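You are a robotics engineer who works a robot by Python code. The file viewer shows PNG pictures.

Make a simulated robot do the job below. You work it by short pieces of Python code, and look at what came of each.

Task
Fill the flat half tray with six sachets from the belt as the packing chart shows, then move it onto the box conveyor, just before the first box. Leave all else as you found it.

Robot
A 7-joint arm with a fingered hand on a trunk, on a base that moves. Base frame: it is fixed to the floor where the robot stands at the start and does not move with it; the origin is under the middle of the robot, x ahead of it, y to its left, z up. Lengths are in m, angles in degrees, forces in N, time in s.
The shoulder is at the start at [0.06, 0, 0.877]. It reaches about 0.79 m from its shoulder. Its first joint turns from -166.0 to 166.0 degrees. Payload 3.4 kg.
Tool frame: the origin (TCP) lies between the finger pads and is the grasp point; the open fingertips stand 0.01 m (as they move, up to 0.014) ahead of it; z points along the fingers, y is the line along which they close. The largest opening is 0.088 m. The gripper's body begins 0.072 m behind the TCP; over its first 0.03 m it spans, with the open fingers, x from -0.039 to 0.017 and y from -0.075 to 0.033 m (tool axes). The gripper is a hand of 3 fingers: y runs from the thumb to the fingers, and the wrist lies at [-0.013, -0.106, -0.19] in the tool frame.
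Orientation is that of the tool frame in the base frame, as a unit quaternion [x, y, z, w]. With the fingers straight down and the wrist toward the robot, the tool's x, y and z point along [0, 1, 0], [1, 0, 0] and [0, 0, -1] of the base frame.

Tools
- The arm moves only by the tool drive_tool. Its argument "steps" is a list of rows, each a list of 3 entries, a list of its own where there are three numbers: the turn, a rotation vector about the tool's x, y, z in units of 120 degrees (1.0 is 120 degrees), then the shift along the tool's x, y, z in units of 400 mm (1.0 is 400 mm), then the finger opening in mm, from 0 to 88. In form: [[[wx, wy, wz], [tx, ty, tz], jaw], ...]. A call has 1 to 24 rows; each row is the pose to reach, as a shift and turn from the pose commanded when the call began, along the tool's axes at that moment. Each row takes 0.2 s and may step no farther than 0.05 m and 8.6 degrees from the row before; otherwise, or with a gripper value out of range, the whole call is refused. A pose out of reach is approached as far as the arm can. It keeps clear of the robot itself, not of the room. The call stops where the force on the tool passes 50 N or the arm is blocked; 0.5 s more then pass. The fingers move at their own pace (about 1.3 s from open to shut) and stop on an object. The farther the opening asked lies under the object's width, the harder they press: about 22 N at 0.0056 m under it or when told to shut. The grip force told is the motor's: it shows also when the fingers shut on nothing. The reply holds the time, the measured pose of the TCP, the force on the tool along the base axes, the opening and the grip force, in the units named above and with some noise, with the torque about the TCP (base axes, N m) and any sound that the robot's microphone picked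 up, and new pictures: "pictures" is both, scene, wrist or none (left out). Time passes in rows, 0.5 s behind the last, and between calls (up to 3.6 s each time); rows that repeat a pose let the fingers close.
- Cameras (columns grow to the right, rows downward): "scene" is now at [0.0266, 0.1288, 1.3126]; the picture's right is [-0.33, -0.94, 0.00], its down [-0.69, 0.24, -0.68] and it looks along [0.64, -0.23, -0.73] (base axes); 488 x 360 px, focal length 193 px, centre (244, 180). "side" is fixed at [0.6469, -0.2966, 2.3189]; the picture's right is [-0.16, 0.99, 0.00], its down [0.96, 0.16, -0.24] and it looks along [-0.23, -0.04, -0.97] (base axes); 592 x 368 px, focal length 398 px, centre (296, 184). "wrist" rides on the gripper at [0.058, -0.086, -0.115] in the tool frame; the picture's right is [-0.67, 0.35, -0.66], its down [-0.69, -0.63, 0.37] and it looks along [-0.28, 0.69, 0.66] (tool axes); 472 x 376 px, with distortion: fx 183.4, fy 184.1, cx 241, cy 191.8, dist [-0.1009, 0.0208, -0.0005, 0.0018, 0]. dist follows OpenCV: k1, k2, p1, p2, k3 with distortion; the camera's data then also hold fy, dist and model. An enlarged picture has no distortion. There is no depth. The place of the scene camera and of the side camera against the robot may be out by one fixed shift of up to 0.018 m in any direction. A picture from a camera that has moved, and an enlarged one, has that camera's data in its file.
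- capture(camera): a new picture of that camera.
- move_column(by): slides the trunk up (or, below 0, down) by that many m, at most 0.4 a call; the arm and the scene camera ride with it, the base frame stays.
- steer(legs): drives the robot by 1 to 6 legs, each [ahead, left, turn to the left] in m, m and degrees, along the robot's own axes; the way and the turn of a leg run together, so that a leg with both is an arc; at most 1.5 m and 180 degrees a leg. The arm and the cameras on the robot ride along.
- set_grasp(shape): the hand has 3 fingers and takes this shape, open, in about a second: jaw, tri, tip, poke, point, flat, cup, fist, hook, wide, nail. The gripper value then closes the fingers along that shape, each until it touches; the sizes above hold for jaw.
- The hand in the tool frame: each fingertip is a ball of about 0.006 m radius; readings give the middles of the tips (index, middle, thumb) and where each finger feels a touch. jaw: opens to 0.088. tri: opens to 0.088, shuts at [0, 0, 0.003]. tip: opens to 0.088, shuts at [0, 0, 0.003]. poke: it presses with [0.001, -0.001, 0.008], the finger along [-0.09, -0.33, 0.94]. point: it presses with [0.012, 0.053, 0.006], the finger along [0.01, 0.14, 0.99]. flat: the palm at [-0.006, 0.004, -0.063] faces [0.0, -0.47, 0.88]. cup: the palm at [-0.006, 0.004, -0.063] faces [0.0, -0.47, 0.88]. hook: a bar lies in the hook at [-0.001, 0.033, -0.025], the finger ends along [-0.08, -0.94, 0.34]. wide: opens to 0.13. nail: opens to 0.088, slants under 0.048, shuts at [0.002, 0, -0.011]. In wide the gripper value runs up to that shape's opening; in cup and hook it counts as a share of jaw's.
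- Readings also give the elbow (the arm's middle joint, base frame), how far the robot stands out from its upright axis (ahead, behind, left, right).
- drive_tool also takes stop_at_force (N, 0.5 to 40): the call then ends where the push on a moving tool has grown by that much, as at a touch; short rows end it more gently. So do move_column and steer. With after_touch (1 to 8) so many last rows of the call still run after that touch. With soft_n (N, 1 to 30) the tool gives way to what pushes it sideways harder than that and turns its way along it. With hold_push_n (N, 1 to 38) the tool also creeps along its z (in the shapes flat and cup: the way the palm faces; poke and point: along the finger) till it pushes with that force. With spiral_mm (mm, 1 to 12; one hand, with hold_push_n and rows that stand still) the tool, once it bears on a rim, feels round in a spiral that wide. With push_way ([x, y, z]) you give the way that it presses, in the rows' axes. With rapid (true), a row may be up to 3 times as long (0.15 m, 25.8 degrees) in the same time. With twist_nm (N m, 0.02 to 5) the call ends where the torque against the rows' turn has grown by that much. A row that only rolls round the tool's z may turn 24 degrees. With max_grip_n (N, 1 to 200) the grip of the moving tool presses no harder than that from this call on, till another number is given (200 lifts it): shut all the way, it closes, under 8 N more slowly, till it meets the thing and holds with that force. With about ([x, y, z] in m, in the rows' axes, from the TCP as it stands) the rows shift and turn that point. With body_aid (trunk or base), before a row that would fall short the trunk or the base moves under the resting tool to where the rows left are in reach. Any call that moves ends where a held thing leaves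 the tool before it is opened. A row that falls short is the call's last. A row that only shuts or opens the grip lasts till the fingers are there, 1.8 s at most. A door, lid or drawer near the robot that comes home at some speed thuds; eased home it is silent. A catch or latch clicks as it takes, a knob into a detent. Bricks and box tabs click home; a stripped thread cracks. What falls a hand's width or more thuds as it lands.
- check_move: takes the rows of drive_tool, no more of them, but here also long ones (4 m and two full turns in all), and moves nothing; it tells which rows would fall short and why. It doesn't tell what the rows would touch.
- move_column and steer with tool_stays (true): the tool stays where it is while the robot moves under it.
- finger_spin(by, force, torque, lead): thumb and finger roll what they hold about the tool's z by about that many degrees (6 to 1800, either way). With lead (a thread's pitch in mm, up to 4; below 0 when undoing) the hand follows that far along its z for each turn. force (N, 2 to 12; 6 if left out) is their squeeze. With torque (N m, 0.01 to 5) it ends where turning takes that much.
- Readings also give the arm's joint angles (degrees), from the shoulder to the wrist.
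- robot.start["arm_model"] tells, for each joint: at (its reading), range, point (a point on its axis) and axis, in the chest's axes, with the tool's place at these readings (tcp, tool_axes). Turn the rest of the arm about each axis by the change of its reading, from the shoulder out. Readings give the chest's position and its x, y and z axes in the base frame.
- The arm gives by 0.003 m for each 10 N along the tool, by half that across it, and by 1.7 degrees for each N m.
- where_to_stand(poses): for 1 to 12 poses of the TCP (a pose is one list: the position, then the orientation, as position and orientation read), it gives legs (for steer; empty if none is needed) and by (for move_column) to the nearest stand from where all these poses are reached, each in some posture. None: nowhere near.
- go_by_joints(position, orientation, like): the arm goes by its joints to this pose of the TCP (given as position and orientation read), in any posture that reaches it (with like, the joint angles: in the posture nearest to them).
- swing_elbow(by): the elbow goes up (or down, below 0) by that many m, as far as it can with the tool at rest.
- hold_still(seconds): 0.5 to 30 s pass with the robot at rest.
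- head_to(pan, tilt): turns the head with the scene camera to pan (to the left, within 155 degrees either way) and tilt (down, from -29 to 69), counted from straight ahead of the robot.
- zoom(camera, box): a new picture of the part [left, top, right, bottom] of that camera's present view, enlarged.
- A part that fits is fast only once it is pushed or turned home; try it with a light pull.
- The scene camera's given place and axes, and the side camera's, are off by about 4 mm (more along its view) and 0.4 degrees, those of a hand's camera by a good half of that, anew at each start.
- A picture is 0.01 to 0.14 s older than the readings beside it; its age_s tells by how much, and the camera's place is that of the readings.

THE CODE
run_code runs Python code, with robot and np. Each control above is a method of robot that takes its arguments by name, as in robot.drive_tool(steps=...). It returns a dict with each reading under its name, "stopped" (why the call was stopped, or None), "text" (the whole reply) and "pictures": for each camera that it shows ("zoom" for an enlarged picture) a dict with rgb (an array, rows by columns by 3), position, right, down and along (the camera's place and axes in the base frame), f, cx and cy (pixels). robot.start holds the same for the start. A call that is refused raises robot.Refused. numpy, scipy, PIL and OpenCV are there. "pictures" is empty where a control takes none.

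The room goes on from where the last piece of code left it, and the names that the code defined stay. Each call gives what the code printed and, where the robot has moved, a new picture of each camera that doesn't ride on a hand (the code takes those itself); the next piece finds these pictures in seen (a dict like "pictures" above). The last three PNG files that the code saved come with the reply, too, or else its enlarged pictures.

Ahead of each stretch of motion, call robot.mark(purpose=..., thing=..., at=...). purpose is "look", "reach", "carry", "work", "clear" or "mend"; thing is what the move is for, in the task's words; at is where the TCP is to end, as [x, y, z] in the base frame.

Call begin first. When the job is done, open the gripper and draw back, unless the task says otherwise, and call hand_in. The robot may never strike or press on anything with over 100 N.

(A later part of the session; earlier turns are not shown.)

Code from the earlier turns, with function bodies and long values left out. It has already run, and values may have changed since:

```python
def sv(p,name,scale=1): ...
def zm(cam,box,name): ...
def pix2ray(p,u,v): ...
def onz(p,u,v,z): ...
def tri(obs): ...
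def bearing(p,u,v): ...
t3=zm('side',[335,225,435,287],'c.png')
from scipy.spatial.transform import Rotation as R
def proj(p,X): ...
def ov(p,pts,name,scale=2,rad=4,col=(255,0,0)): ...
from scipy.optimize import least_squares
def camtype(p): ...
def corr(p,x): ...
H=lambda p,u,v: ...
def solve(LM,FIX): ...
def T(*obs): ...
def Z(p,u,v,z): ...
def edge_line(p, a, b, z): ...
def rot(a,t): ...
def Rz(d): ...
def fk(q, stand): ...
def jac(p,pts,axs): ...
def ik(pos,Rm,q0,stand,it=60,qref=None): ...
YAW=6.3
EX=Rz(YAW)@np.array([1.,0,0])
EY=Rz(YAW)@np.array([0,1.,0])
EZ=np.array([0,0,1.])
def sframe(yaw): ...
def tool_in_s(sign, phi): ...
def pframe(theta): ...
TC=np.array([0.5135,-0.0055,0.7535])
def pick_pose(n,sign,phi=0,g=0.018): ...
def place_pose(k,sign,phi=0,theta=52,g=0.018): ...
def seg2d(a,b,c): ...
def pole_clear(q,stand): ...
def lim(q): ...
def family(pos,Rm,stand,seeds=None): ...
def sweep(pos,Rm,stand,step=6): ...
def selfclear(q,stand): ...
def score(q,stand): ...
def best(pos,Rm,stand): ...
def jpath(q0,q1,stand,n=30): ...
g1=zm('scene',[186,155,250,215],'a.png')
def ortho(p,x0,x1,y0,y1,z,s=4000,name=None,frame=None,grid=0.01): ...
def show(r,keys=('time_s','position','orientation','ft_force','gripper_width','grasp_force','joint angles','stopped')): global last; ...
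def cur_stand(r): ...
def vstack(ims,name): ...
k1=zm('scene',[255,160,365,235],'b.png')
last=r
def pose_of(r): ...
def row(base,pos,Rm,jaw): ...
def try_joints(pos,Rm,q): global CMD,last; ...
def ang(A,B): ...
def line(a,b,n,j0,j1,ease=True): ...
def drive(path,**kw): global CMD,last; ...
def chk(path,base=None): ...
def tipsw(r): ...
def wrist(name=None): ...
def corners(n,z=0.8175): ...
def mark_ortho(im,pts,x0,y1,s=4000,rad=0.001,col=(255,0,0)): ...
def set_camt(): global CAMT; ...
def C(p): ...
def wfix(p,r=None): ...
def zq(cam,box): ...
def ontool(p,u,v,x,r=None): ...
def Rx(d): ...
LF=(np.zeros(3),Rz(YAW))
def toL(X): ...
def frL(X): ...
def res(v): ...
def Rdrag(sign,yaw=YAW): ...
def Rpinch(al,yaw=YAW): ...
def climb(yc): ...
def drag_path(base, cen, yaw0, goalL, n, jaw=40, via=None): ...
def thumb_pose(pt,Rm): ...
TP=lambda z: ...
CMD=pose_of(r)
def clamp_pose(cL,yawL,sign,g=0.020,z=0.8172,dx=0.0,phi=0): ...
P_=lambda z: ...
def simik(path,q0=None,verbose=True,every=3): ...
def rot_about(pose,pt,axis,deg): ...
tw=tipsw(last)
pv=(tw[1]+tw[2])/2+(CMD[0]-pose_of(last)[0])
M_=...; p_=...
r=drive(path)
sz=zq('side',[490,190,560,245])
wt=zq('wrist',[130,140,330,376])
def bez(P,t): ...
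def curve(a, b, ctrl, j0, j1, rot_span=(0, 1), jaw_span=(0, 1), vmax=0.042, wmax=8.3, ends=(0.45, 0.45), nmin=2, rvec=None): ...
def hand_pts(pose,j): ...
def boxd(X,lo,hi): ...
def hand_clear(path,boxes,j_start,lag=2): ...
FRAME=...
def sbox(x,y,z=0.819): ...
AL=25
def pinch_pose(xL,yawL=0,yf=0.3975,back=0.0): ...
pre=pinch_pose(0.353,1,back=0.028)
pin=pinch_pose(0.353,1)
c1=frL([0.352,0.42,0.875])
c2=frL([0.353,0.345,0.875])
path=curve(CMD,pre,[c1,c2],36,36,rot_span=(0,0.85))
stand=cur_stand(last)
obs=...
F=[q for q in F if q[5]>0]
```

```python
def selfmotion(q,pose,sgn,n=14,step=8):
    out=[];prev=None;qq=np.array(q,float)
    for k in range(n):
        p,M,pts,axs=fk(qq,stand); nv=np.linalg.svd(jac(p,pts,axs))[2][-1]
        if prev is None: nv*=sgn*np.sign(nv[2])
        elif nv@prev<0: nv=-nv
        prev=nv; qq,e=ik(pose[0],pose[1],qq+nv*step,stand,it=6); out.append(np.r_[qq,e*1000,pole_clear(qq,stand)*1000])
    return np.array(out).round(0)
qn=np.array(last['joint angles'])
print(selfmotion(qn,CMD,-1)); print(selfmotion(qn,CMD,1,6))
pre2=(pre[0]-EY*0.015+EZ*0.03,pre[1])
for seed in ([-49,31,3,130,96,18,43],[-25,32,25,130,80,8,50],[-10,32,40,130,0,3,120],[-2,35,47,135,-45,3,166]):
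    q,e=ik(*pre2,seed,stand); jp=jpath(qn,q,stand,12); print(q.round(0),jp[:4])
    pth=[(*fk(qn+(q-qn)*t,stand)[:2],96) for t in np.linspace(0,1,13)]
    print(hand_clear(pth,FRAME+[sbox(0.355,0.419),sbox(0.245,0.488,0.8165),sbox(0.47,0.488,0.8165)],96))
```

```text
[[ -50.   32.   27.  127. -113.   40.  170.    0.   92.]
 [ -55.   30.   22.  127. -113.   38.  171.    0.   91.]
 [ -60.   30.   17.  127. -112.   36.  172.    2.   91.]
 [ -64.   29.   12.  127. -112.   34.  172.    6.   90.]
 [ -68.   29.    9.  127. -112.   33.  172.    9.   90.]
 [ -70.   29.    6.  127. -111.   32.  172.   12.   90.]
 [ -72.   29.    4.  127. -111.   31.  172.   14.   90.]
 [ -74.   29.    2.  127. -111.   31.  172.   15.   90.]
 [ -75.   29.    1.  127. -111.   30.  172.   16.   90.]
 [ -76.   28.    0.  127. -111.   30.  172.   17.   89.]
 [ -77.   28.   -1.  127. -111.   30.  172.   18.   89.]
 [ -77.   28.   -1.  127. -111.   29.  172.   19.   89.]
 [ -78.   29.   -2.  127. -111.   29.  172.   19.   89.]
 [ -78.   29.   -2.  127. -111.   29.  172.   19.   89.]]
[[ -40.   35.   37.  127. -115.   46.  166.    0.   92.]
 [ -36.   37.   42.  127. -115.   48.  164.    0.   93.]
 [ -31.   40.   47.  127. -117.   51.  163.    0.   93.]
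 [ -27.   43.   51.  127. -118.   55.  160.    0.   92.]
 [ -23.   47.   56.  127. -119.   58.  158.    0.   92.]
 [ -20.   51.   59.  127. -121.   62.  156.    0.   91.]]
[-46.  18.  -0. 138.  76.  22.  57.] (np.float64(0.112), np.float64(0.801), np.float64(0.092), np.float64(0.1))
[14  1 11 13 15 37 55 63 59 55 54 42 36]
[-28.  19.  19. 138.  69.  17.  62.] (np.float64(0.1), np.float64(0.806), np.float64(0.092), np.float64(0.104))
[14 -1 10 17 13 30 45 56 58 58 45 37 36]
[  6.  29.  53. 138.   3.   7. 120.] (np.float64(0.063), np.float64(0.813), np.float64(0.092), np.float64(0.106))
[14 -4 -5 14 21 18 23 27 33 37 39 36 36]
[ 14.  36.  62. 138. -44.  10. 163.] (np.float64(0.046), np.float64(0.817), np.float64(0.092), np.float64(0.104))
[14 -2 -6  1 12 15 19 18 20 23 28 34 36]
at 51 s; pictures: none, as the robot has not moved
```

```python
def slerp(A,B,t): return A@R.from_rotvec(R.from_matrix(A.T@B).as_rotvec()*t).as_matrix()
def rbez(Rs,t):
    Rs=list(Rs)
    while len(Rs)>1: Rs=[slerp(a,b,t) for a,b in zip(Rs[:-1],Rs[1:])]
    return Rs[0]
def curve(a,b,ctrl,j0,j1,rctrl=(),rot_span=(0,1),jaw_span=(0,1),vmax=0.042,wmax=8.2,ends=(0.45,0.45),nmin=2):
    Pp=[a[0]]+list(ctrl)+[b[0]]; Rr=[a[1]]+list(rctrl)+[b[1]]
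    ts=np.linspace(0,1,121); ps=np.array([bez(Pp,t) for t in ts])
    def U(t):
        u=np.clip((t-rot_span[0])/(rot_span[1]-rot_span[0]),0,1); return 0.7*u+0.3*(3*u*u-2*u**3)
    Rs=[rbez(Rr,U(t)) for t in ts]
    cost=np.maximum(np.linalg.norm(np.diff(ps,axis=0),axis=1)/vmax,np.array([ang(x,y) for x,y in zip(Rs[:-1],Rs[1:])])/wmax)+1e-9
    s_=np.r_[0,np.cumsum(cost)]; tot=s_[-1]
    for n in range(nmin,200):
        w=np.ones(n); w[0]=min(w[0],ends[0]); w[-1]=min(w[-1],ends[1])
        if n>4:
            if ends[0]<1: w[1]=(1+ends[0])/2+0.05
            if ends[1]<1: w[-2]=(1+ends[1])/2+0.05
        if w.sum()>=tot: break
    out=[]
    for sv_ in np.cumsum(w)/w.sum()*tot:
        t=np.interp(sv_,s_,ts); jj=np.clip((t-jaw_span[0])/(jaw_span[1]-jaw_span[0]),0,1)
        out.append((bez(Pp,t),rbez(Rr,U(t)),j0+(j1-j0)*jj))
    return out
BOX=FRAME+[sbox(0.355,0.419),sbox(0.245,0.488,0.8165),sbox(0.47,0.488,0.8165)]
for via in (Rpinch(65,YAW+30),Rpinch(80,YAW+20),Rpinch(75,YAW)):
    path=curve(CMD,pre,[c1,c2],36,36,rctrl=[via],rot_span=(0,0.9))
    print(len(path),hand_clear(path,BOX,96)); full=path+line(pre,pin,3,36,36)
    print(chk(full).split('\n')[0]); qs=simik(full,verbose=False); print(np.array(qs)[[3,6,9,12,-4,-1]].round(0))
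```

```text
16 [13 15 16 18 19 21 20 20 20 20 20 20 19 18 15  9]
every row is in reach
[[-41.  30.  36. 122. -80.  42. 156.]
 [-32.  29.  41. 120. -58.  42. 151.]
 [-19.  27.  46. 123. -41.  35. 150.]
 [ -4.  29.  51. 131. -29.  20. 148.]
 [ -3.  36.  45. 135. -28.   3. 149.]
 [-14.  38.  39. 130. -26.   1. 152.]]
16 [13 16 18 20 22 23 23 23 23 23 23 22 21 18 15  9]
every row is in reach
[[-45.  32.  36. 120. -79.  50. 158.]
 [-39.  32.  40. 115. -59.  53. 158.]
 [-26.  29.  43. 119. -43.  44. 160.]
 [ -8.  28.  49. 130. -31.  23. 155.]
 [ -3.  36.  45. 135. -30.   3. 152.]
 [-14.  38.  39. 130. -29.   1. 154.]]
17 [13 15 16 18 20 21 22 22 22 22 23 23 23 21 19 15  9]
every row is in reach
[[-45.  33.  36. 120. -83.  49. 162.]
 [-41.  33.  39. 115. -63.  54. 163.]
 [-32.  31.  42. 116. -48.  50. 166.]
 [-15.  27.  47. 125. -34.  33. 164.]
 [ -3.  36.  46. 135. -33.   3. 154.]
 [-13.  38.  39. 130. -32.   1. 157.]]
at 51 s; pictures: scene, side
```

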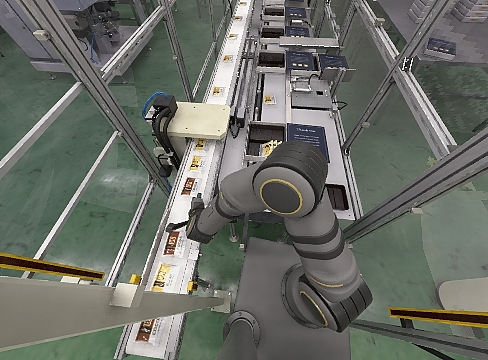

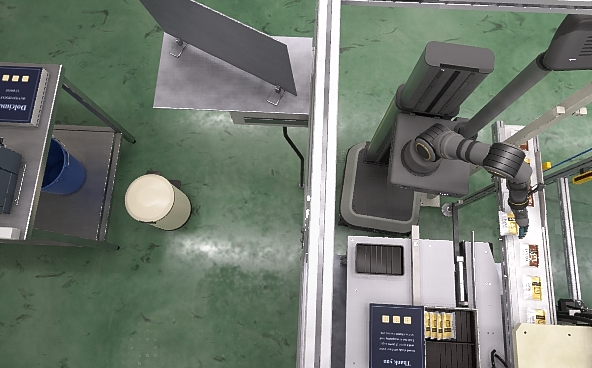

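```python
path=curve(CMD,pre,[c1,c2],36,36,rctrl=[Rpinch(65,YAW+30)],rot_span=(0,0.9))
robot.mark(purpose='reach',thing='first butter sachet',at=pin[0].round(4).tolist())
r=drive(path); print(r.get('touch'),r['fingertips'],[toL(t) for t in tipsw(r)],toL(CMD[0]))
sz=zq('side',[470,185,550,245]); ov(C(sz),tipsw(last),'b.png')
wt=zq('wrist',[100,100,340,320]); ov(wt,tipsw(last),'c.png')
sc=zq('scene',[165,175,245,245]); ov(C(sc),tipsw(last),'a.png')
```

```text
{'time_s': 54.4, 'position': [0.3087, 0.4105, 0.8311], 'orientation': [0.842, 0.053, -0.034, -0.536], 'ft_force': [-1.4, -0.1, -0.4], 'gripper_width': 0.0352, 'grasp_force': 0.2, 'joint angles': [-3.6, 35.8, 45.1, 135.0, -27.3, 2.5, 149.2], 'stopped': None}
None [[0.0052, 0.0246, 0.003], [-0.0084, 0.0235, 0.0026], [0.0004, -0.0252, 0.0032]] [array([0.3572, 0.3665, 0.8075]), array([0.3436, 0.3664, 0.8087]), array([0.3521, 0.3877, 0.8526])] [0.3535 0.3747 0.8319]
at 54 s; pictures: scene, side, b.png, c.png, a.png
```

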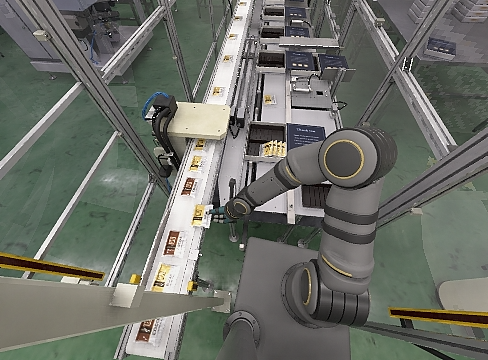

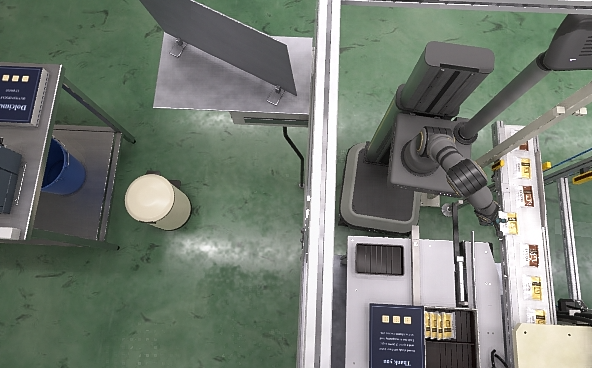

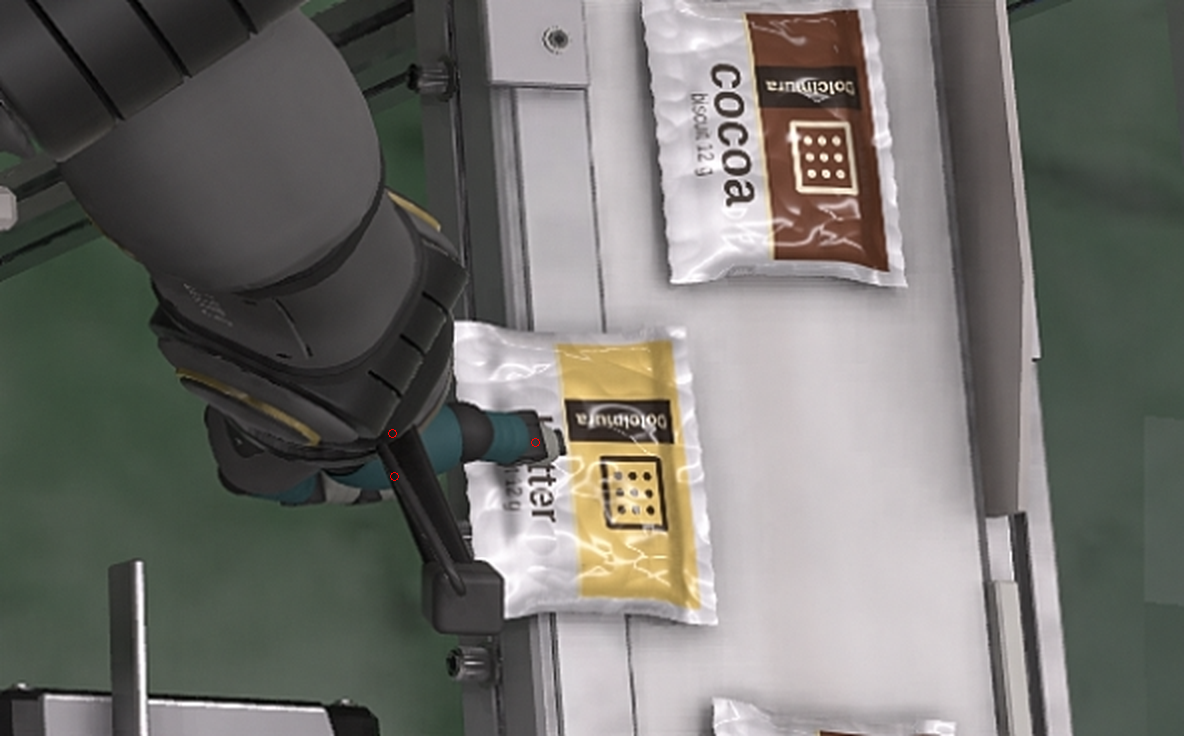

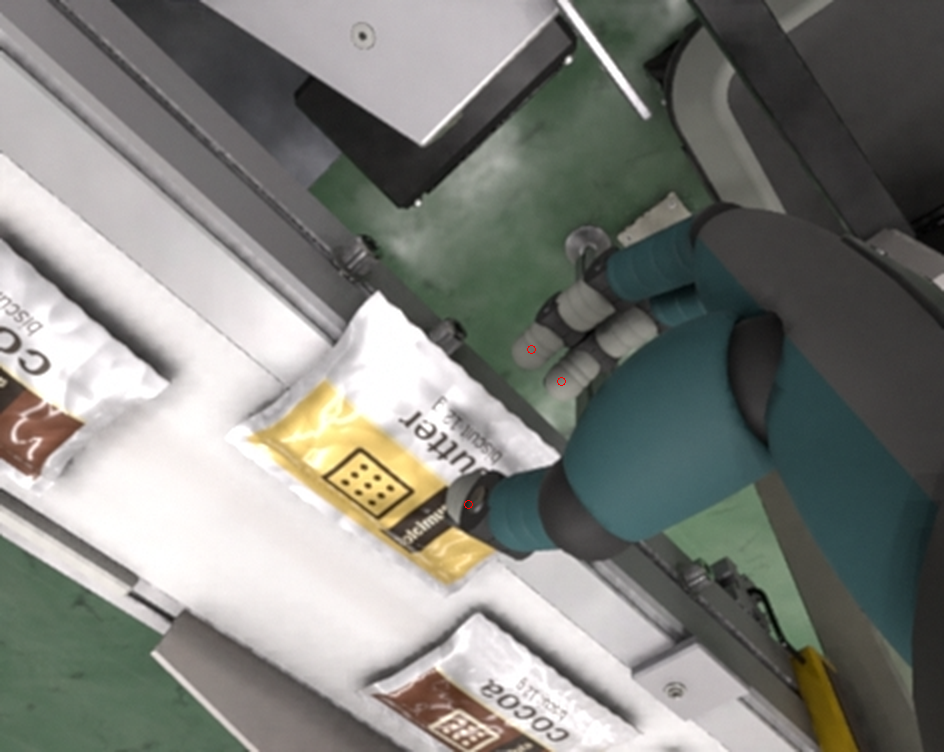

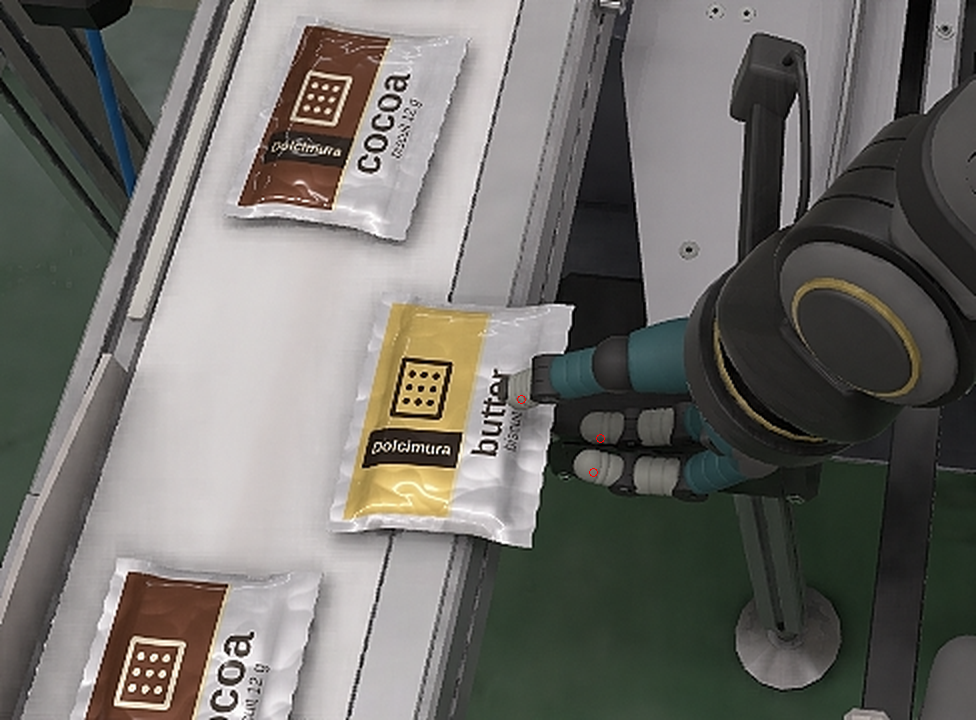

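```python
path=line(CMD,pin,3,36,30)+[(*pin,0),(*pin,0)]
r=drive(path,max_grip_n=4); print(r.get('touch'),r['fingertips'],[toL(t) for t in tipsw(r)],toL(CMD[0]))
def looks(sbox_=[470,185,550,245],cbox=[165,175,245,245],wbox=[100,100,340,320]):
    global sz,wt,sc
    sz=zq('side',sbox_); ov(C(sz),tipsw(last),'b.png')
    wt=zq('wrist',wbox); ov(wt,tipsw(last),'c.png')
    sc=zq('scene',cbox); ov(C(sc),tipsw(last),'a.png')
looks()
```

```text
{'time_s': 57.2, 'position': [0.3068, 0.4347, 0.8178], 'orientation': [0.843, 0.053, -0.034, -0.534], 'ft_force': [1.2, -5.6, 0.3], 'gripper_width': 0.0089, 'grasp_force': 3.7, 'joint angles': [-13.8, 38.4, 38.8, 130.3, -25.3, 1.4, 150.5], 'stopped': None}
[[0.0053, 0.0049, 0.0008], [-0.0064, 0.0077, 0.0095], [0.0001, -0.0083, 0.0044]] [[0.005, 0.0081, 0.0022], [-0.0093, 0.0107, 0.0032], [-0.0001, -0.012, 0.0024]] [array([0.3577, 0.397 , 0.8095]), array([0.3434, 0.3966, 0.8068]), array([0.3524, 0.4057, 0.8276])] [0.353  0.4    0.8201]
at 57 s; pictures: scene, side, b.png, c.png, a.png
```

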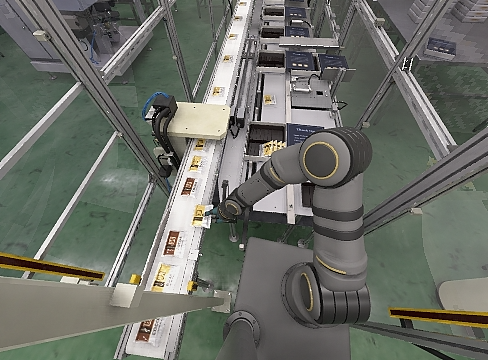

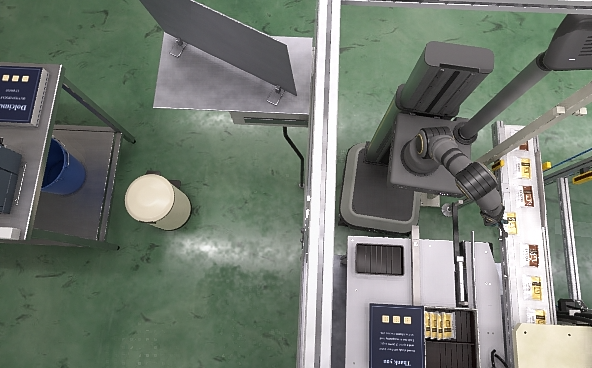

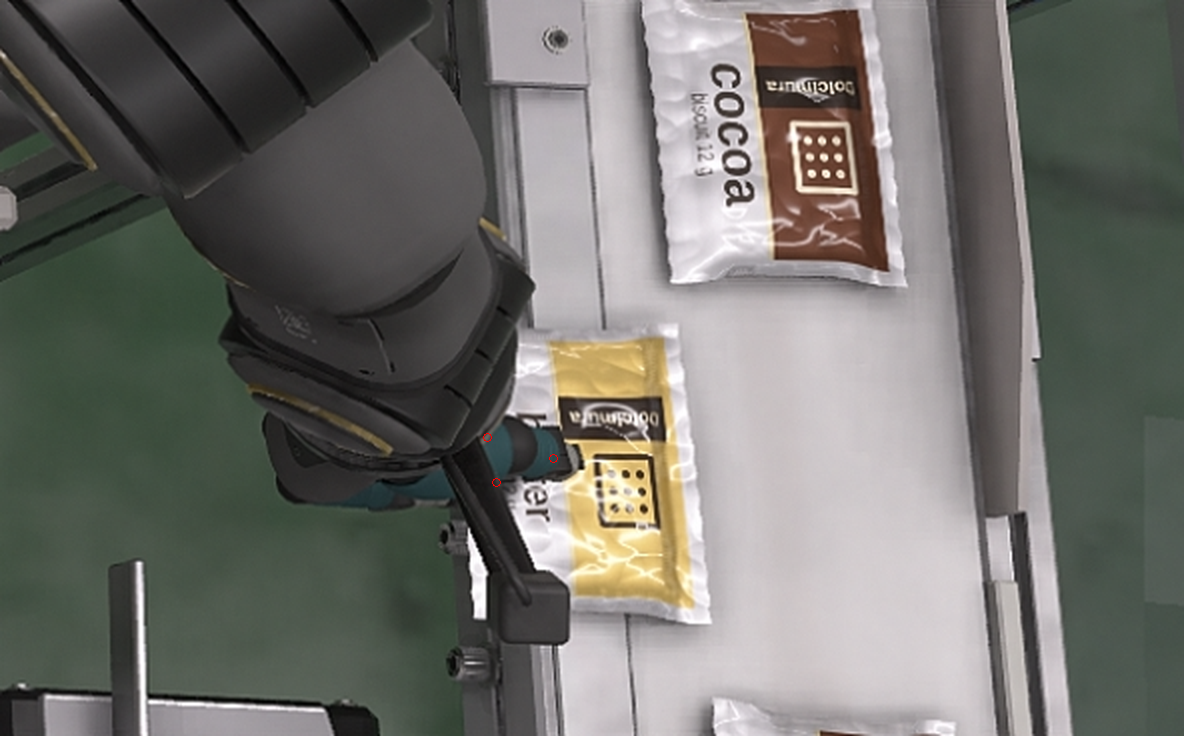

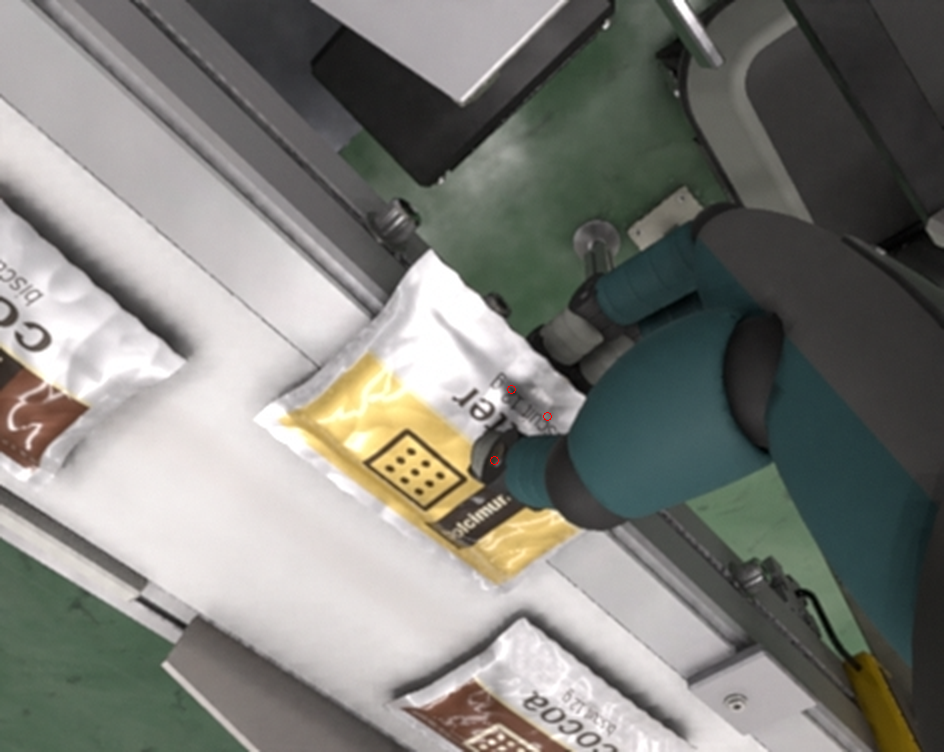

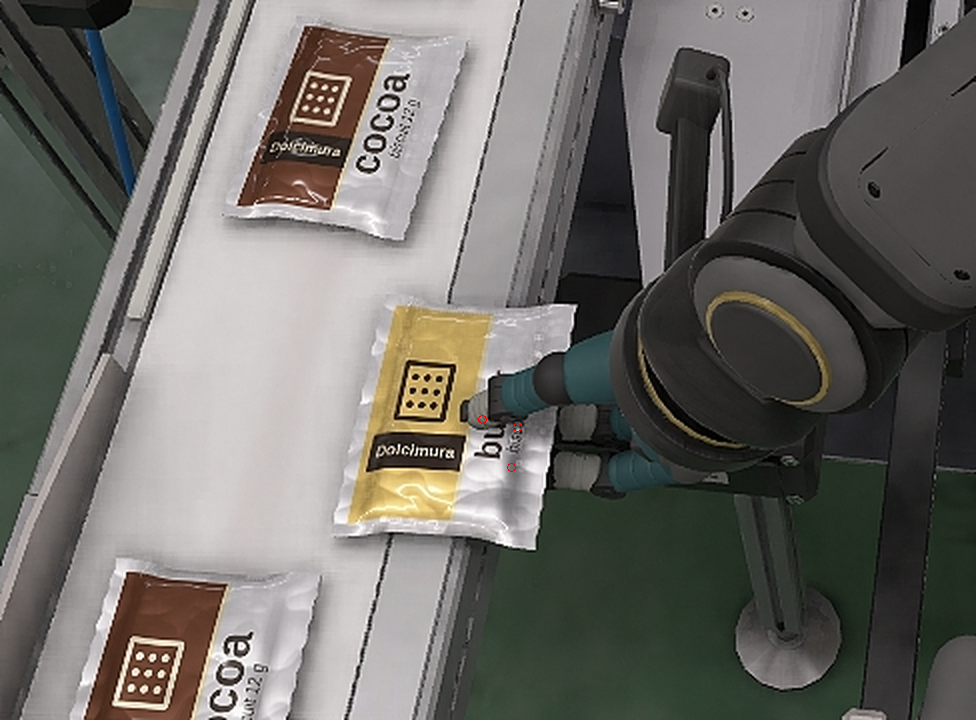

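```python
robot.mark(purpose='carry',thing='first butter sachet',at=[0.52,-0.08,0.805])
p0=CMD[0].copy()
r=drive([(p0-EY*dy+EZ*dz,CMD[1],0) for dy,dz in ((0.002,0.002),(0.002,0.006),(0.001,0.014),(0.0,0.025))]); print(r.get('touch'),r['fingertips'],[toL(t) for t in tipsw(r)],toL(CMD[0]))
looks()
```

```text
{'time_s': 58.6, 'position': [0.3033, 0.4368, 0.8443], 'orientation': [0.842, 0.052, -0.033, -0.535], 'ft_force': [0.3, -0.5, 0.6], 'gripper_width': 0.0068, 'grasp_force': 4.5, 'joint angles': [-8.1, 34.5, 45.6, 131.8, -23.4, 5.0, 150.3], 'stopped': None}
[[0.0047, 0.0033, 0.0018], [-0.0093, 0.0029, 0.0034], [0.0, -0.0069, 0.0023]] [[0.0055, 0.0071, 0.0034], [-0.009, 0.0084, 0.004], [-0.0001, -0.012, 0.0024]] [array([0.3549, 0.401 , 0.8364]), array([0.3404, 0.4008, 0.835 ]), array([0.3492, 0.4081, 0.8541])] [0.353  0.4    0.8451]
at 59 s; pictures: scene, side, b.png, c.png, a.png
```

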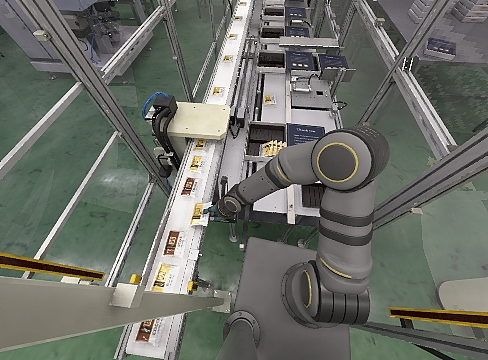

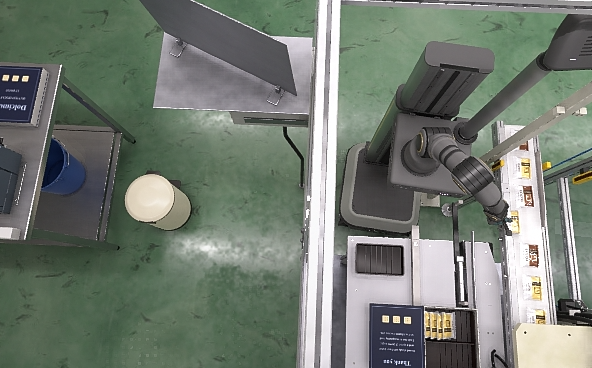

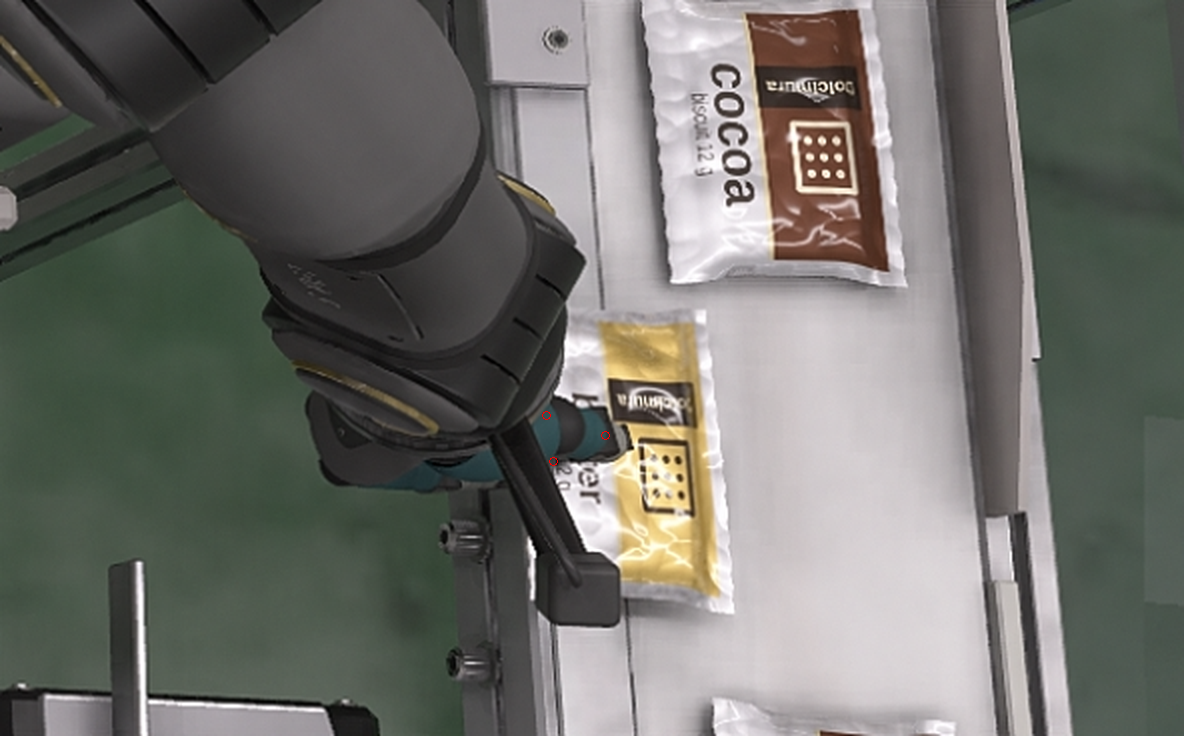

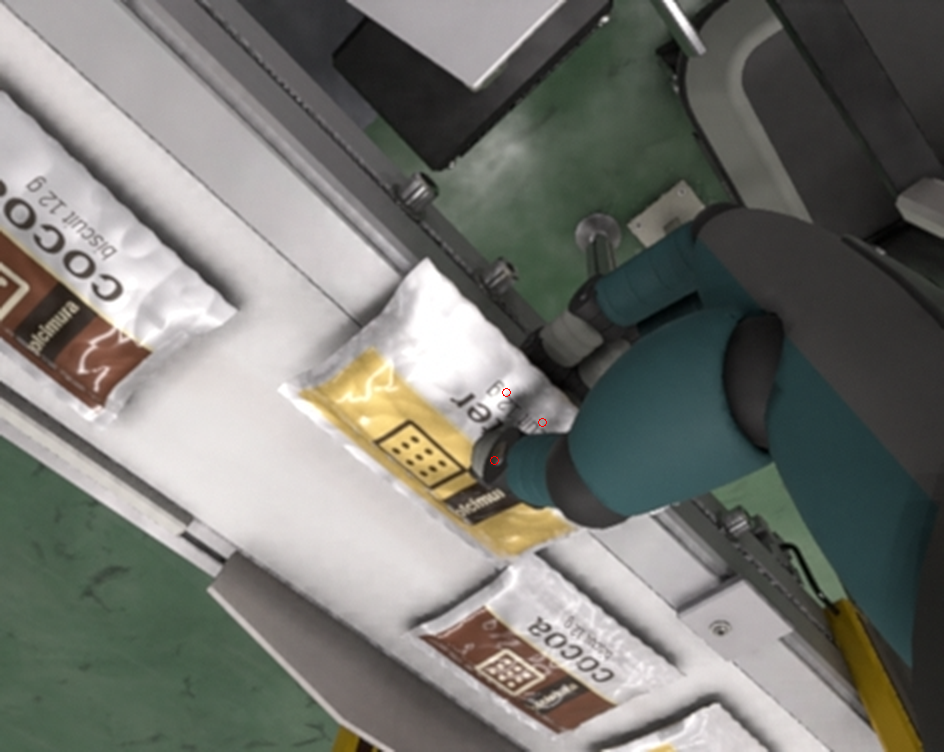

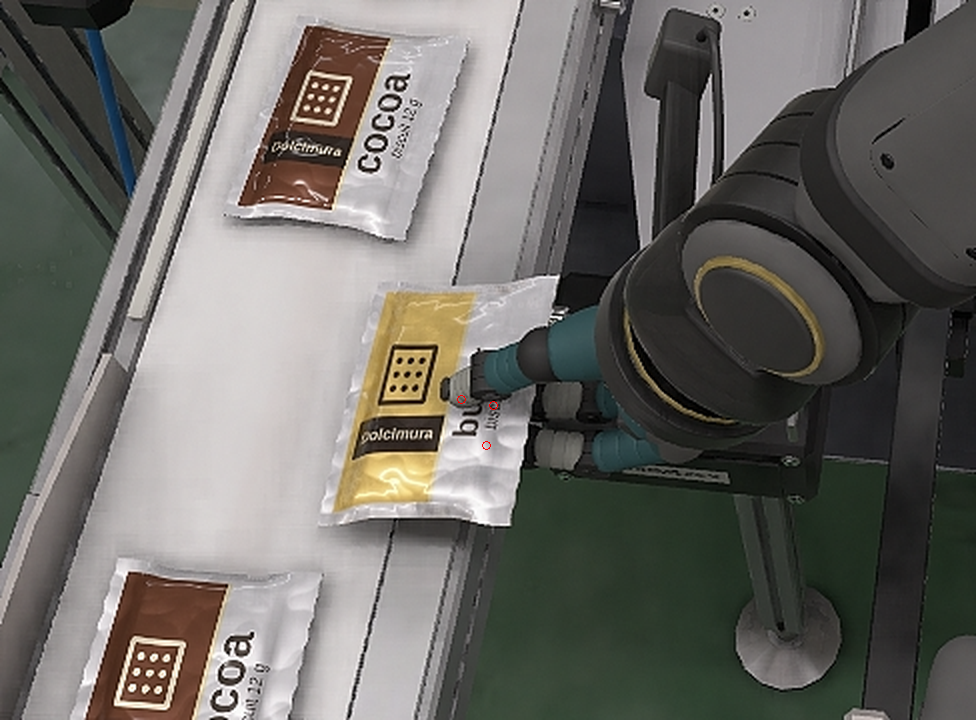

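```python
SC={'c+':(0.0465,0.0365,0),'c-':(-0.0465,0.0365,0),'w+':(0.0465,-0.0365,0),'w-':(-0.0465,-0.0365,0)}
def fit_sachet(obs,r=None):
    p,M=pose_of(r or last); B0=np.array([[1,0,0],[0,0,1],[0,-1,0]]).T  # sachet axes in tool frame
    def res(v):
        Bm=R.from_rotvec(v[3:]).as_matrix()@B0; out=[]
        for k,pic,u,vv in obs:
            X=p+M@(v[:3]+Bm@np.array(SC[k])); q=C(pic); out+=list((proj(q,X)*2-[u,vv])/2/pic['f']*np.linalg.norm(X-q['position'])/0.001*(1.5 if pic.get('_fixed') else 1))
        return np.r_[out,(v[:3]-[0,-0.001,0.018])/[0.02,0.002,0.02],v[3:]/0.3]
    so=least_squares(res,[0,0,0.018,0,0,0]); v=so.x
    print('centre',v[:3],'rot',np.degrees(v[3:]).round(1),'res',so.fun[:-6].round(1))
    return v[:3],R.from_rotvec(v[3:]).as_matrix()@B0
GR=fit_sachet([('c+',wt,279,388),('c+',sz,734,613),('c+',sc,382,281),('c-',sz,706,310),('c-',sc,319,526),('w+',wt,427,258),('w+',sc,561,275),('w-',sc,511,526)])
TF=(TC*[1,1,0],Rz(YAW))
vstack([ortho(t3,-0.07,0.07,-0.10,0.10,z,s=4000,frame=TF,grid=0.005).rotate(90,expand=True) for z in (0.7587,0.781)],'a.png')
vstack([ortho(k1,-0.07,0.07,-0.10,0.10,z,s=4000,frame=TF,grid=0.005).rotate(90,expand=True) for z in (0.7587,0.781)],'b.png')
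```

```text
centre [ 0.0028 -0.0068  0.0145] rot [9.5 0.1 1.1] res [-2.   0.1 -1.7 -0.1  0.3  1.7 -0.2 -0.1 -0.1  0.9 -1.2 -0.5  0.7  1.2 -0.1  0.8]
at 59 s; pictures: a.png, b.png
```

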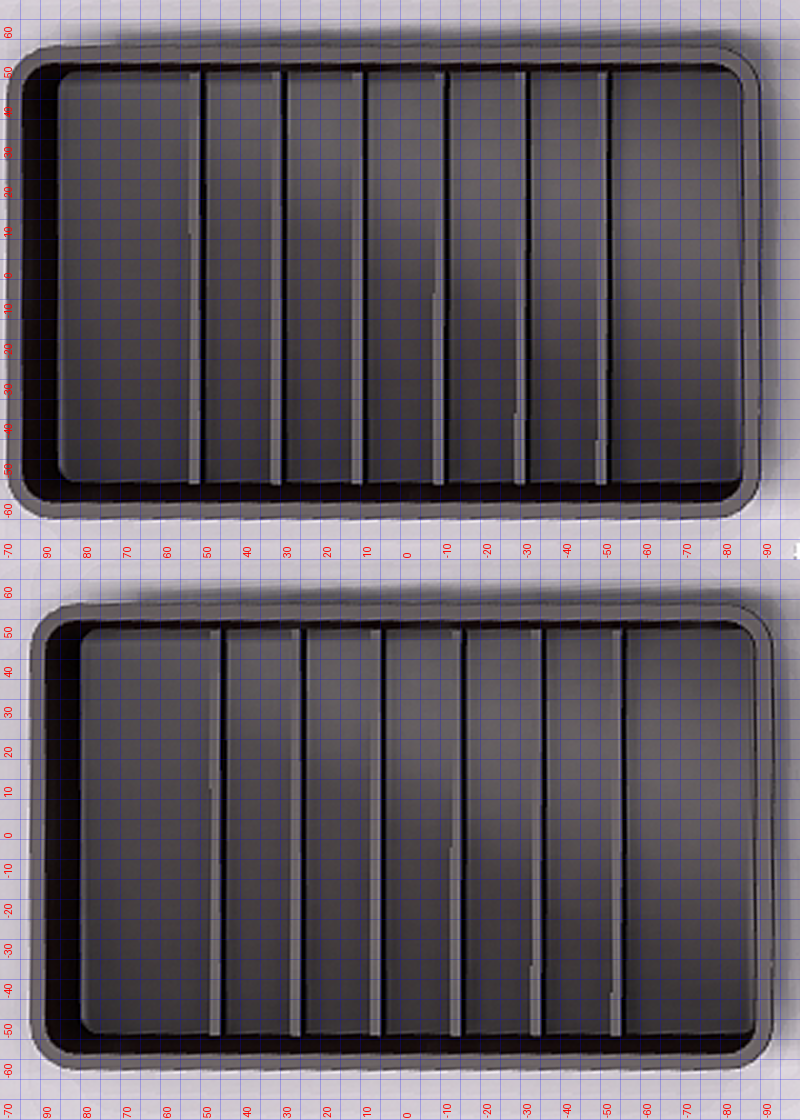

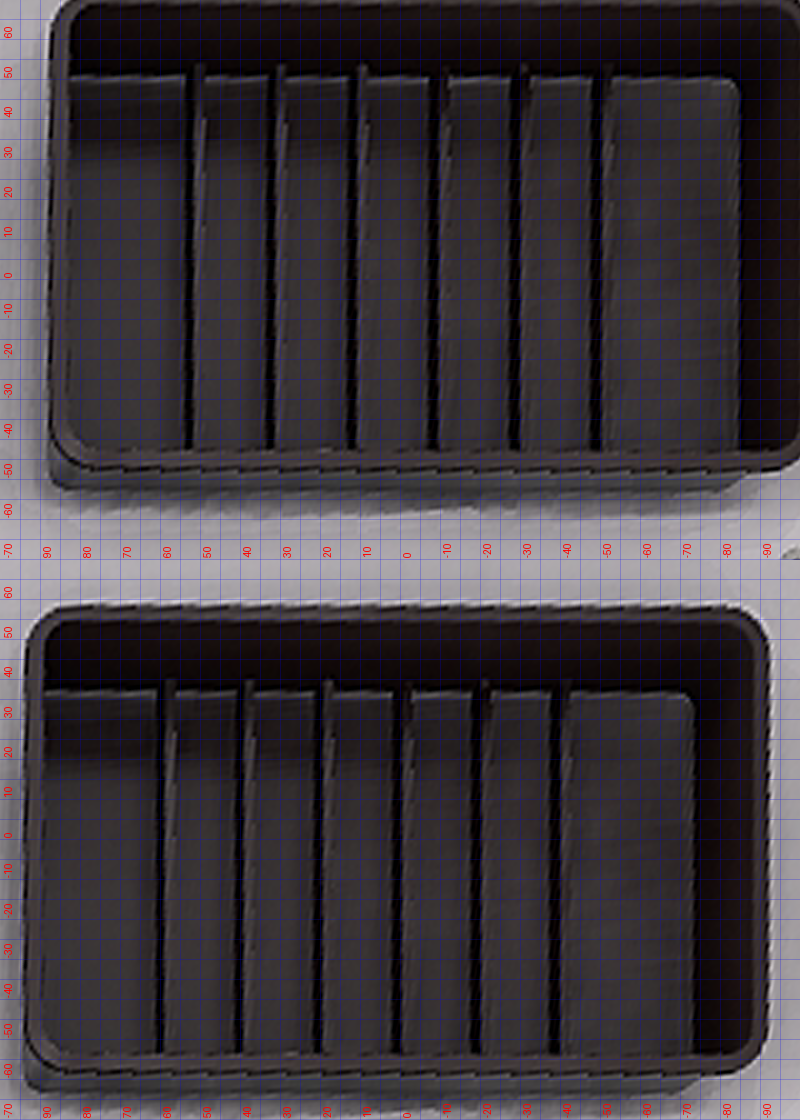

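```python
RIB=np.array([-50.3,-30,-9.6,10.6,31,51.4])/1000; TC=np.array([0.5135,-0.0055,0.0]); TYAW=YAW; FLOOR=0.753
def tray_pt(x,y,z): return TC+Rz(TYAW)@[x,y,0]+EZ*z
def place_from(GR,k,theta,d=0.005,h=0.002,dx=0):
    t=np.radians(theta); S=Rz(TYAW)@np.array([[1,0,0],[0,np.cos(t),-np.sin(t)],[0,np.sin(t),np.cos(t)]]).T
    foot=tray_pt(dx,RIB[k]-0.0013-d,FLOOR+h); cen=foot-S[:,1]*0.0365
    M=S@GR[1].T; return (cen-M@GR[0],M)
def carry_path(a,b,jaw=0,top=0.90):
    c1=a[0]+(b[0]-a[0])*0.15; c1[2]=top; c2=a[0]+(b[0]-a[0])*0.93; c2[2]=top
    c1=c1+EX*0.03
    return curve(a,b,[c1,c2],jaw,jaw,vmax=0.04,wmax=6,ends=(0.4,0.3))
plc=place_from(GR,0,58); prep=(plc[0]+EZ*0.028,plc[1]); print(plc[0])
path=carry_path(CMD,prep); print(len(path),chk(path)); simik(path)
print([round((w[0]+w[1]@(GR[0]+GR[1]@[0,0.0365,0]))[2],3) for w in path])
```

```text
[ 0.5205 -0.0931  0.7967]
17 every row is in reach
fingertips at the last pose, as now bent (base frame): [[0.524, -0.099, 0.818], [0.51, -0.101, 0.816], [0.517, -0.082, 0.826]]
0 [ -3.  34.  49. 132. -24.   9. 149.] err 0.0000 pole 0.195 elb [0.29 0.11 1.27] wr [0.32 0.3  1.03]
3 [ 27.  29.  65. 136. -22.  24. 135.] err 0.0000 pole 0.251 elb [0.27 0.04 1.29] wr [0.36 0.23 1.07]
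6 [ 51.  26.  71. 135. -23.  36. 119.] err 0.0000 pole 0.251 elb [ 0.23 -0.    1.3 ] wr [0.4  0.15 1.09]
9 [ 61.  26.  65. 129. -30.  43. 107.] err 0.0000 pole 0.251 elb [ 0.22 -0.03  1.3 ] wr [0.44 0.07 1.09]
12 [ 60.  32.  53. 118. -42.  47. 101.] err 0.0000 pole 0.251 elb [ 0.23 -0.05  1.28] wr [ 0.47 -0.01  1.09]
15 [ 55.  42.  40. 107. -55.  46. 101.] err 0.0000 pole 0.251 elb [ 0.26 -0.07  1.25] wr [ 0.5  -0.07  1.05]
16 [ 53.  43.  39. 106. -58.  46. 103.] err 0.0000 pole 0.251 elb [ 0.26 -0.07  1.24] wr [ 0.5  -0.07  1.04]
[np.float64(0.841), np.float64(0.848), np.float64(0.854), np.float64(0.857), np.float64(0.859), np.float64(0.86), np.float64(0.859), np.float64(0.858), np.float64(0.856), np.float64(0.852), np.float64(0.848), np.float64(0.842), np.float64(0.834), np.float64(0.824), np.float64(0.809), np.float64(0.793), np.float64(0.783)]
at 59 s; pictures: scene, side
```

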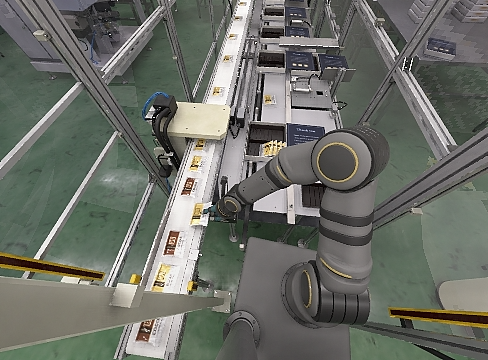

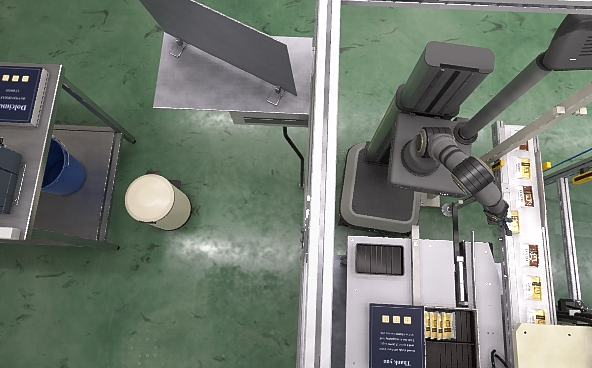

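```python
robot.mark(purpose='carry',thing='first butter sachet',at=plc[0].round(4).tolist())
r=drive(path); print(r.get('touch'),r['fingertips'])
def sachet_pts(GR,r=None):
    p,M=pose_of(r or last); return [p+M@(GR[0]+GR[1]@np.array(SC[k])) for k in SC]
def rib_pts(): return [tray_pt(x,y,0.7587) for y in RIB for x in (-0.0515,0.0515)]
def looks_tray(GR=None):
    global sz,wt,sc
    pts=rib_pts()+(sachet_pts(GR) if GR else [])
    sz=zq('side',[335,225,435,287]); ov(C(sz),pts,'b.png')
    wt=zq('wrist',[100,130,320,330]); ov(wt,pts,'c.png')
    sc=zq('scene',[290,165,365,225]); ov(C(sc),pts,'a.png')
looks_tray(GR)
```

```text
{'time_s': 63.4, 'position': [0.5175, -0.0966, 0.8205], 'orientation': [0.979, 0.063, -0.011, -0.195], 'ft_force': [0.4, 0.3, -0.2], 'gripper_width': 0.007, 'grasp_force': 4.4, 'joint angles': [52.4, 42.6, 37.0, 105.9, -57.0, 44.8, 102.1], 'stopped': None}
[[0.0064, 0.0027, 0.0022], [-0.009, 0.0026, 0.0032], [0.0003, -0.0065, 0.0022]] [[0.0055, 0.0071, 0.0034], [-0.009, 0.0084, 0.004], [-0.0002, -0.0116, 0.002]]
at 63 s; pictures: scene, side, b.png, c.png, a.png
```

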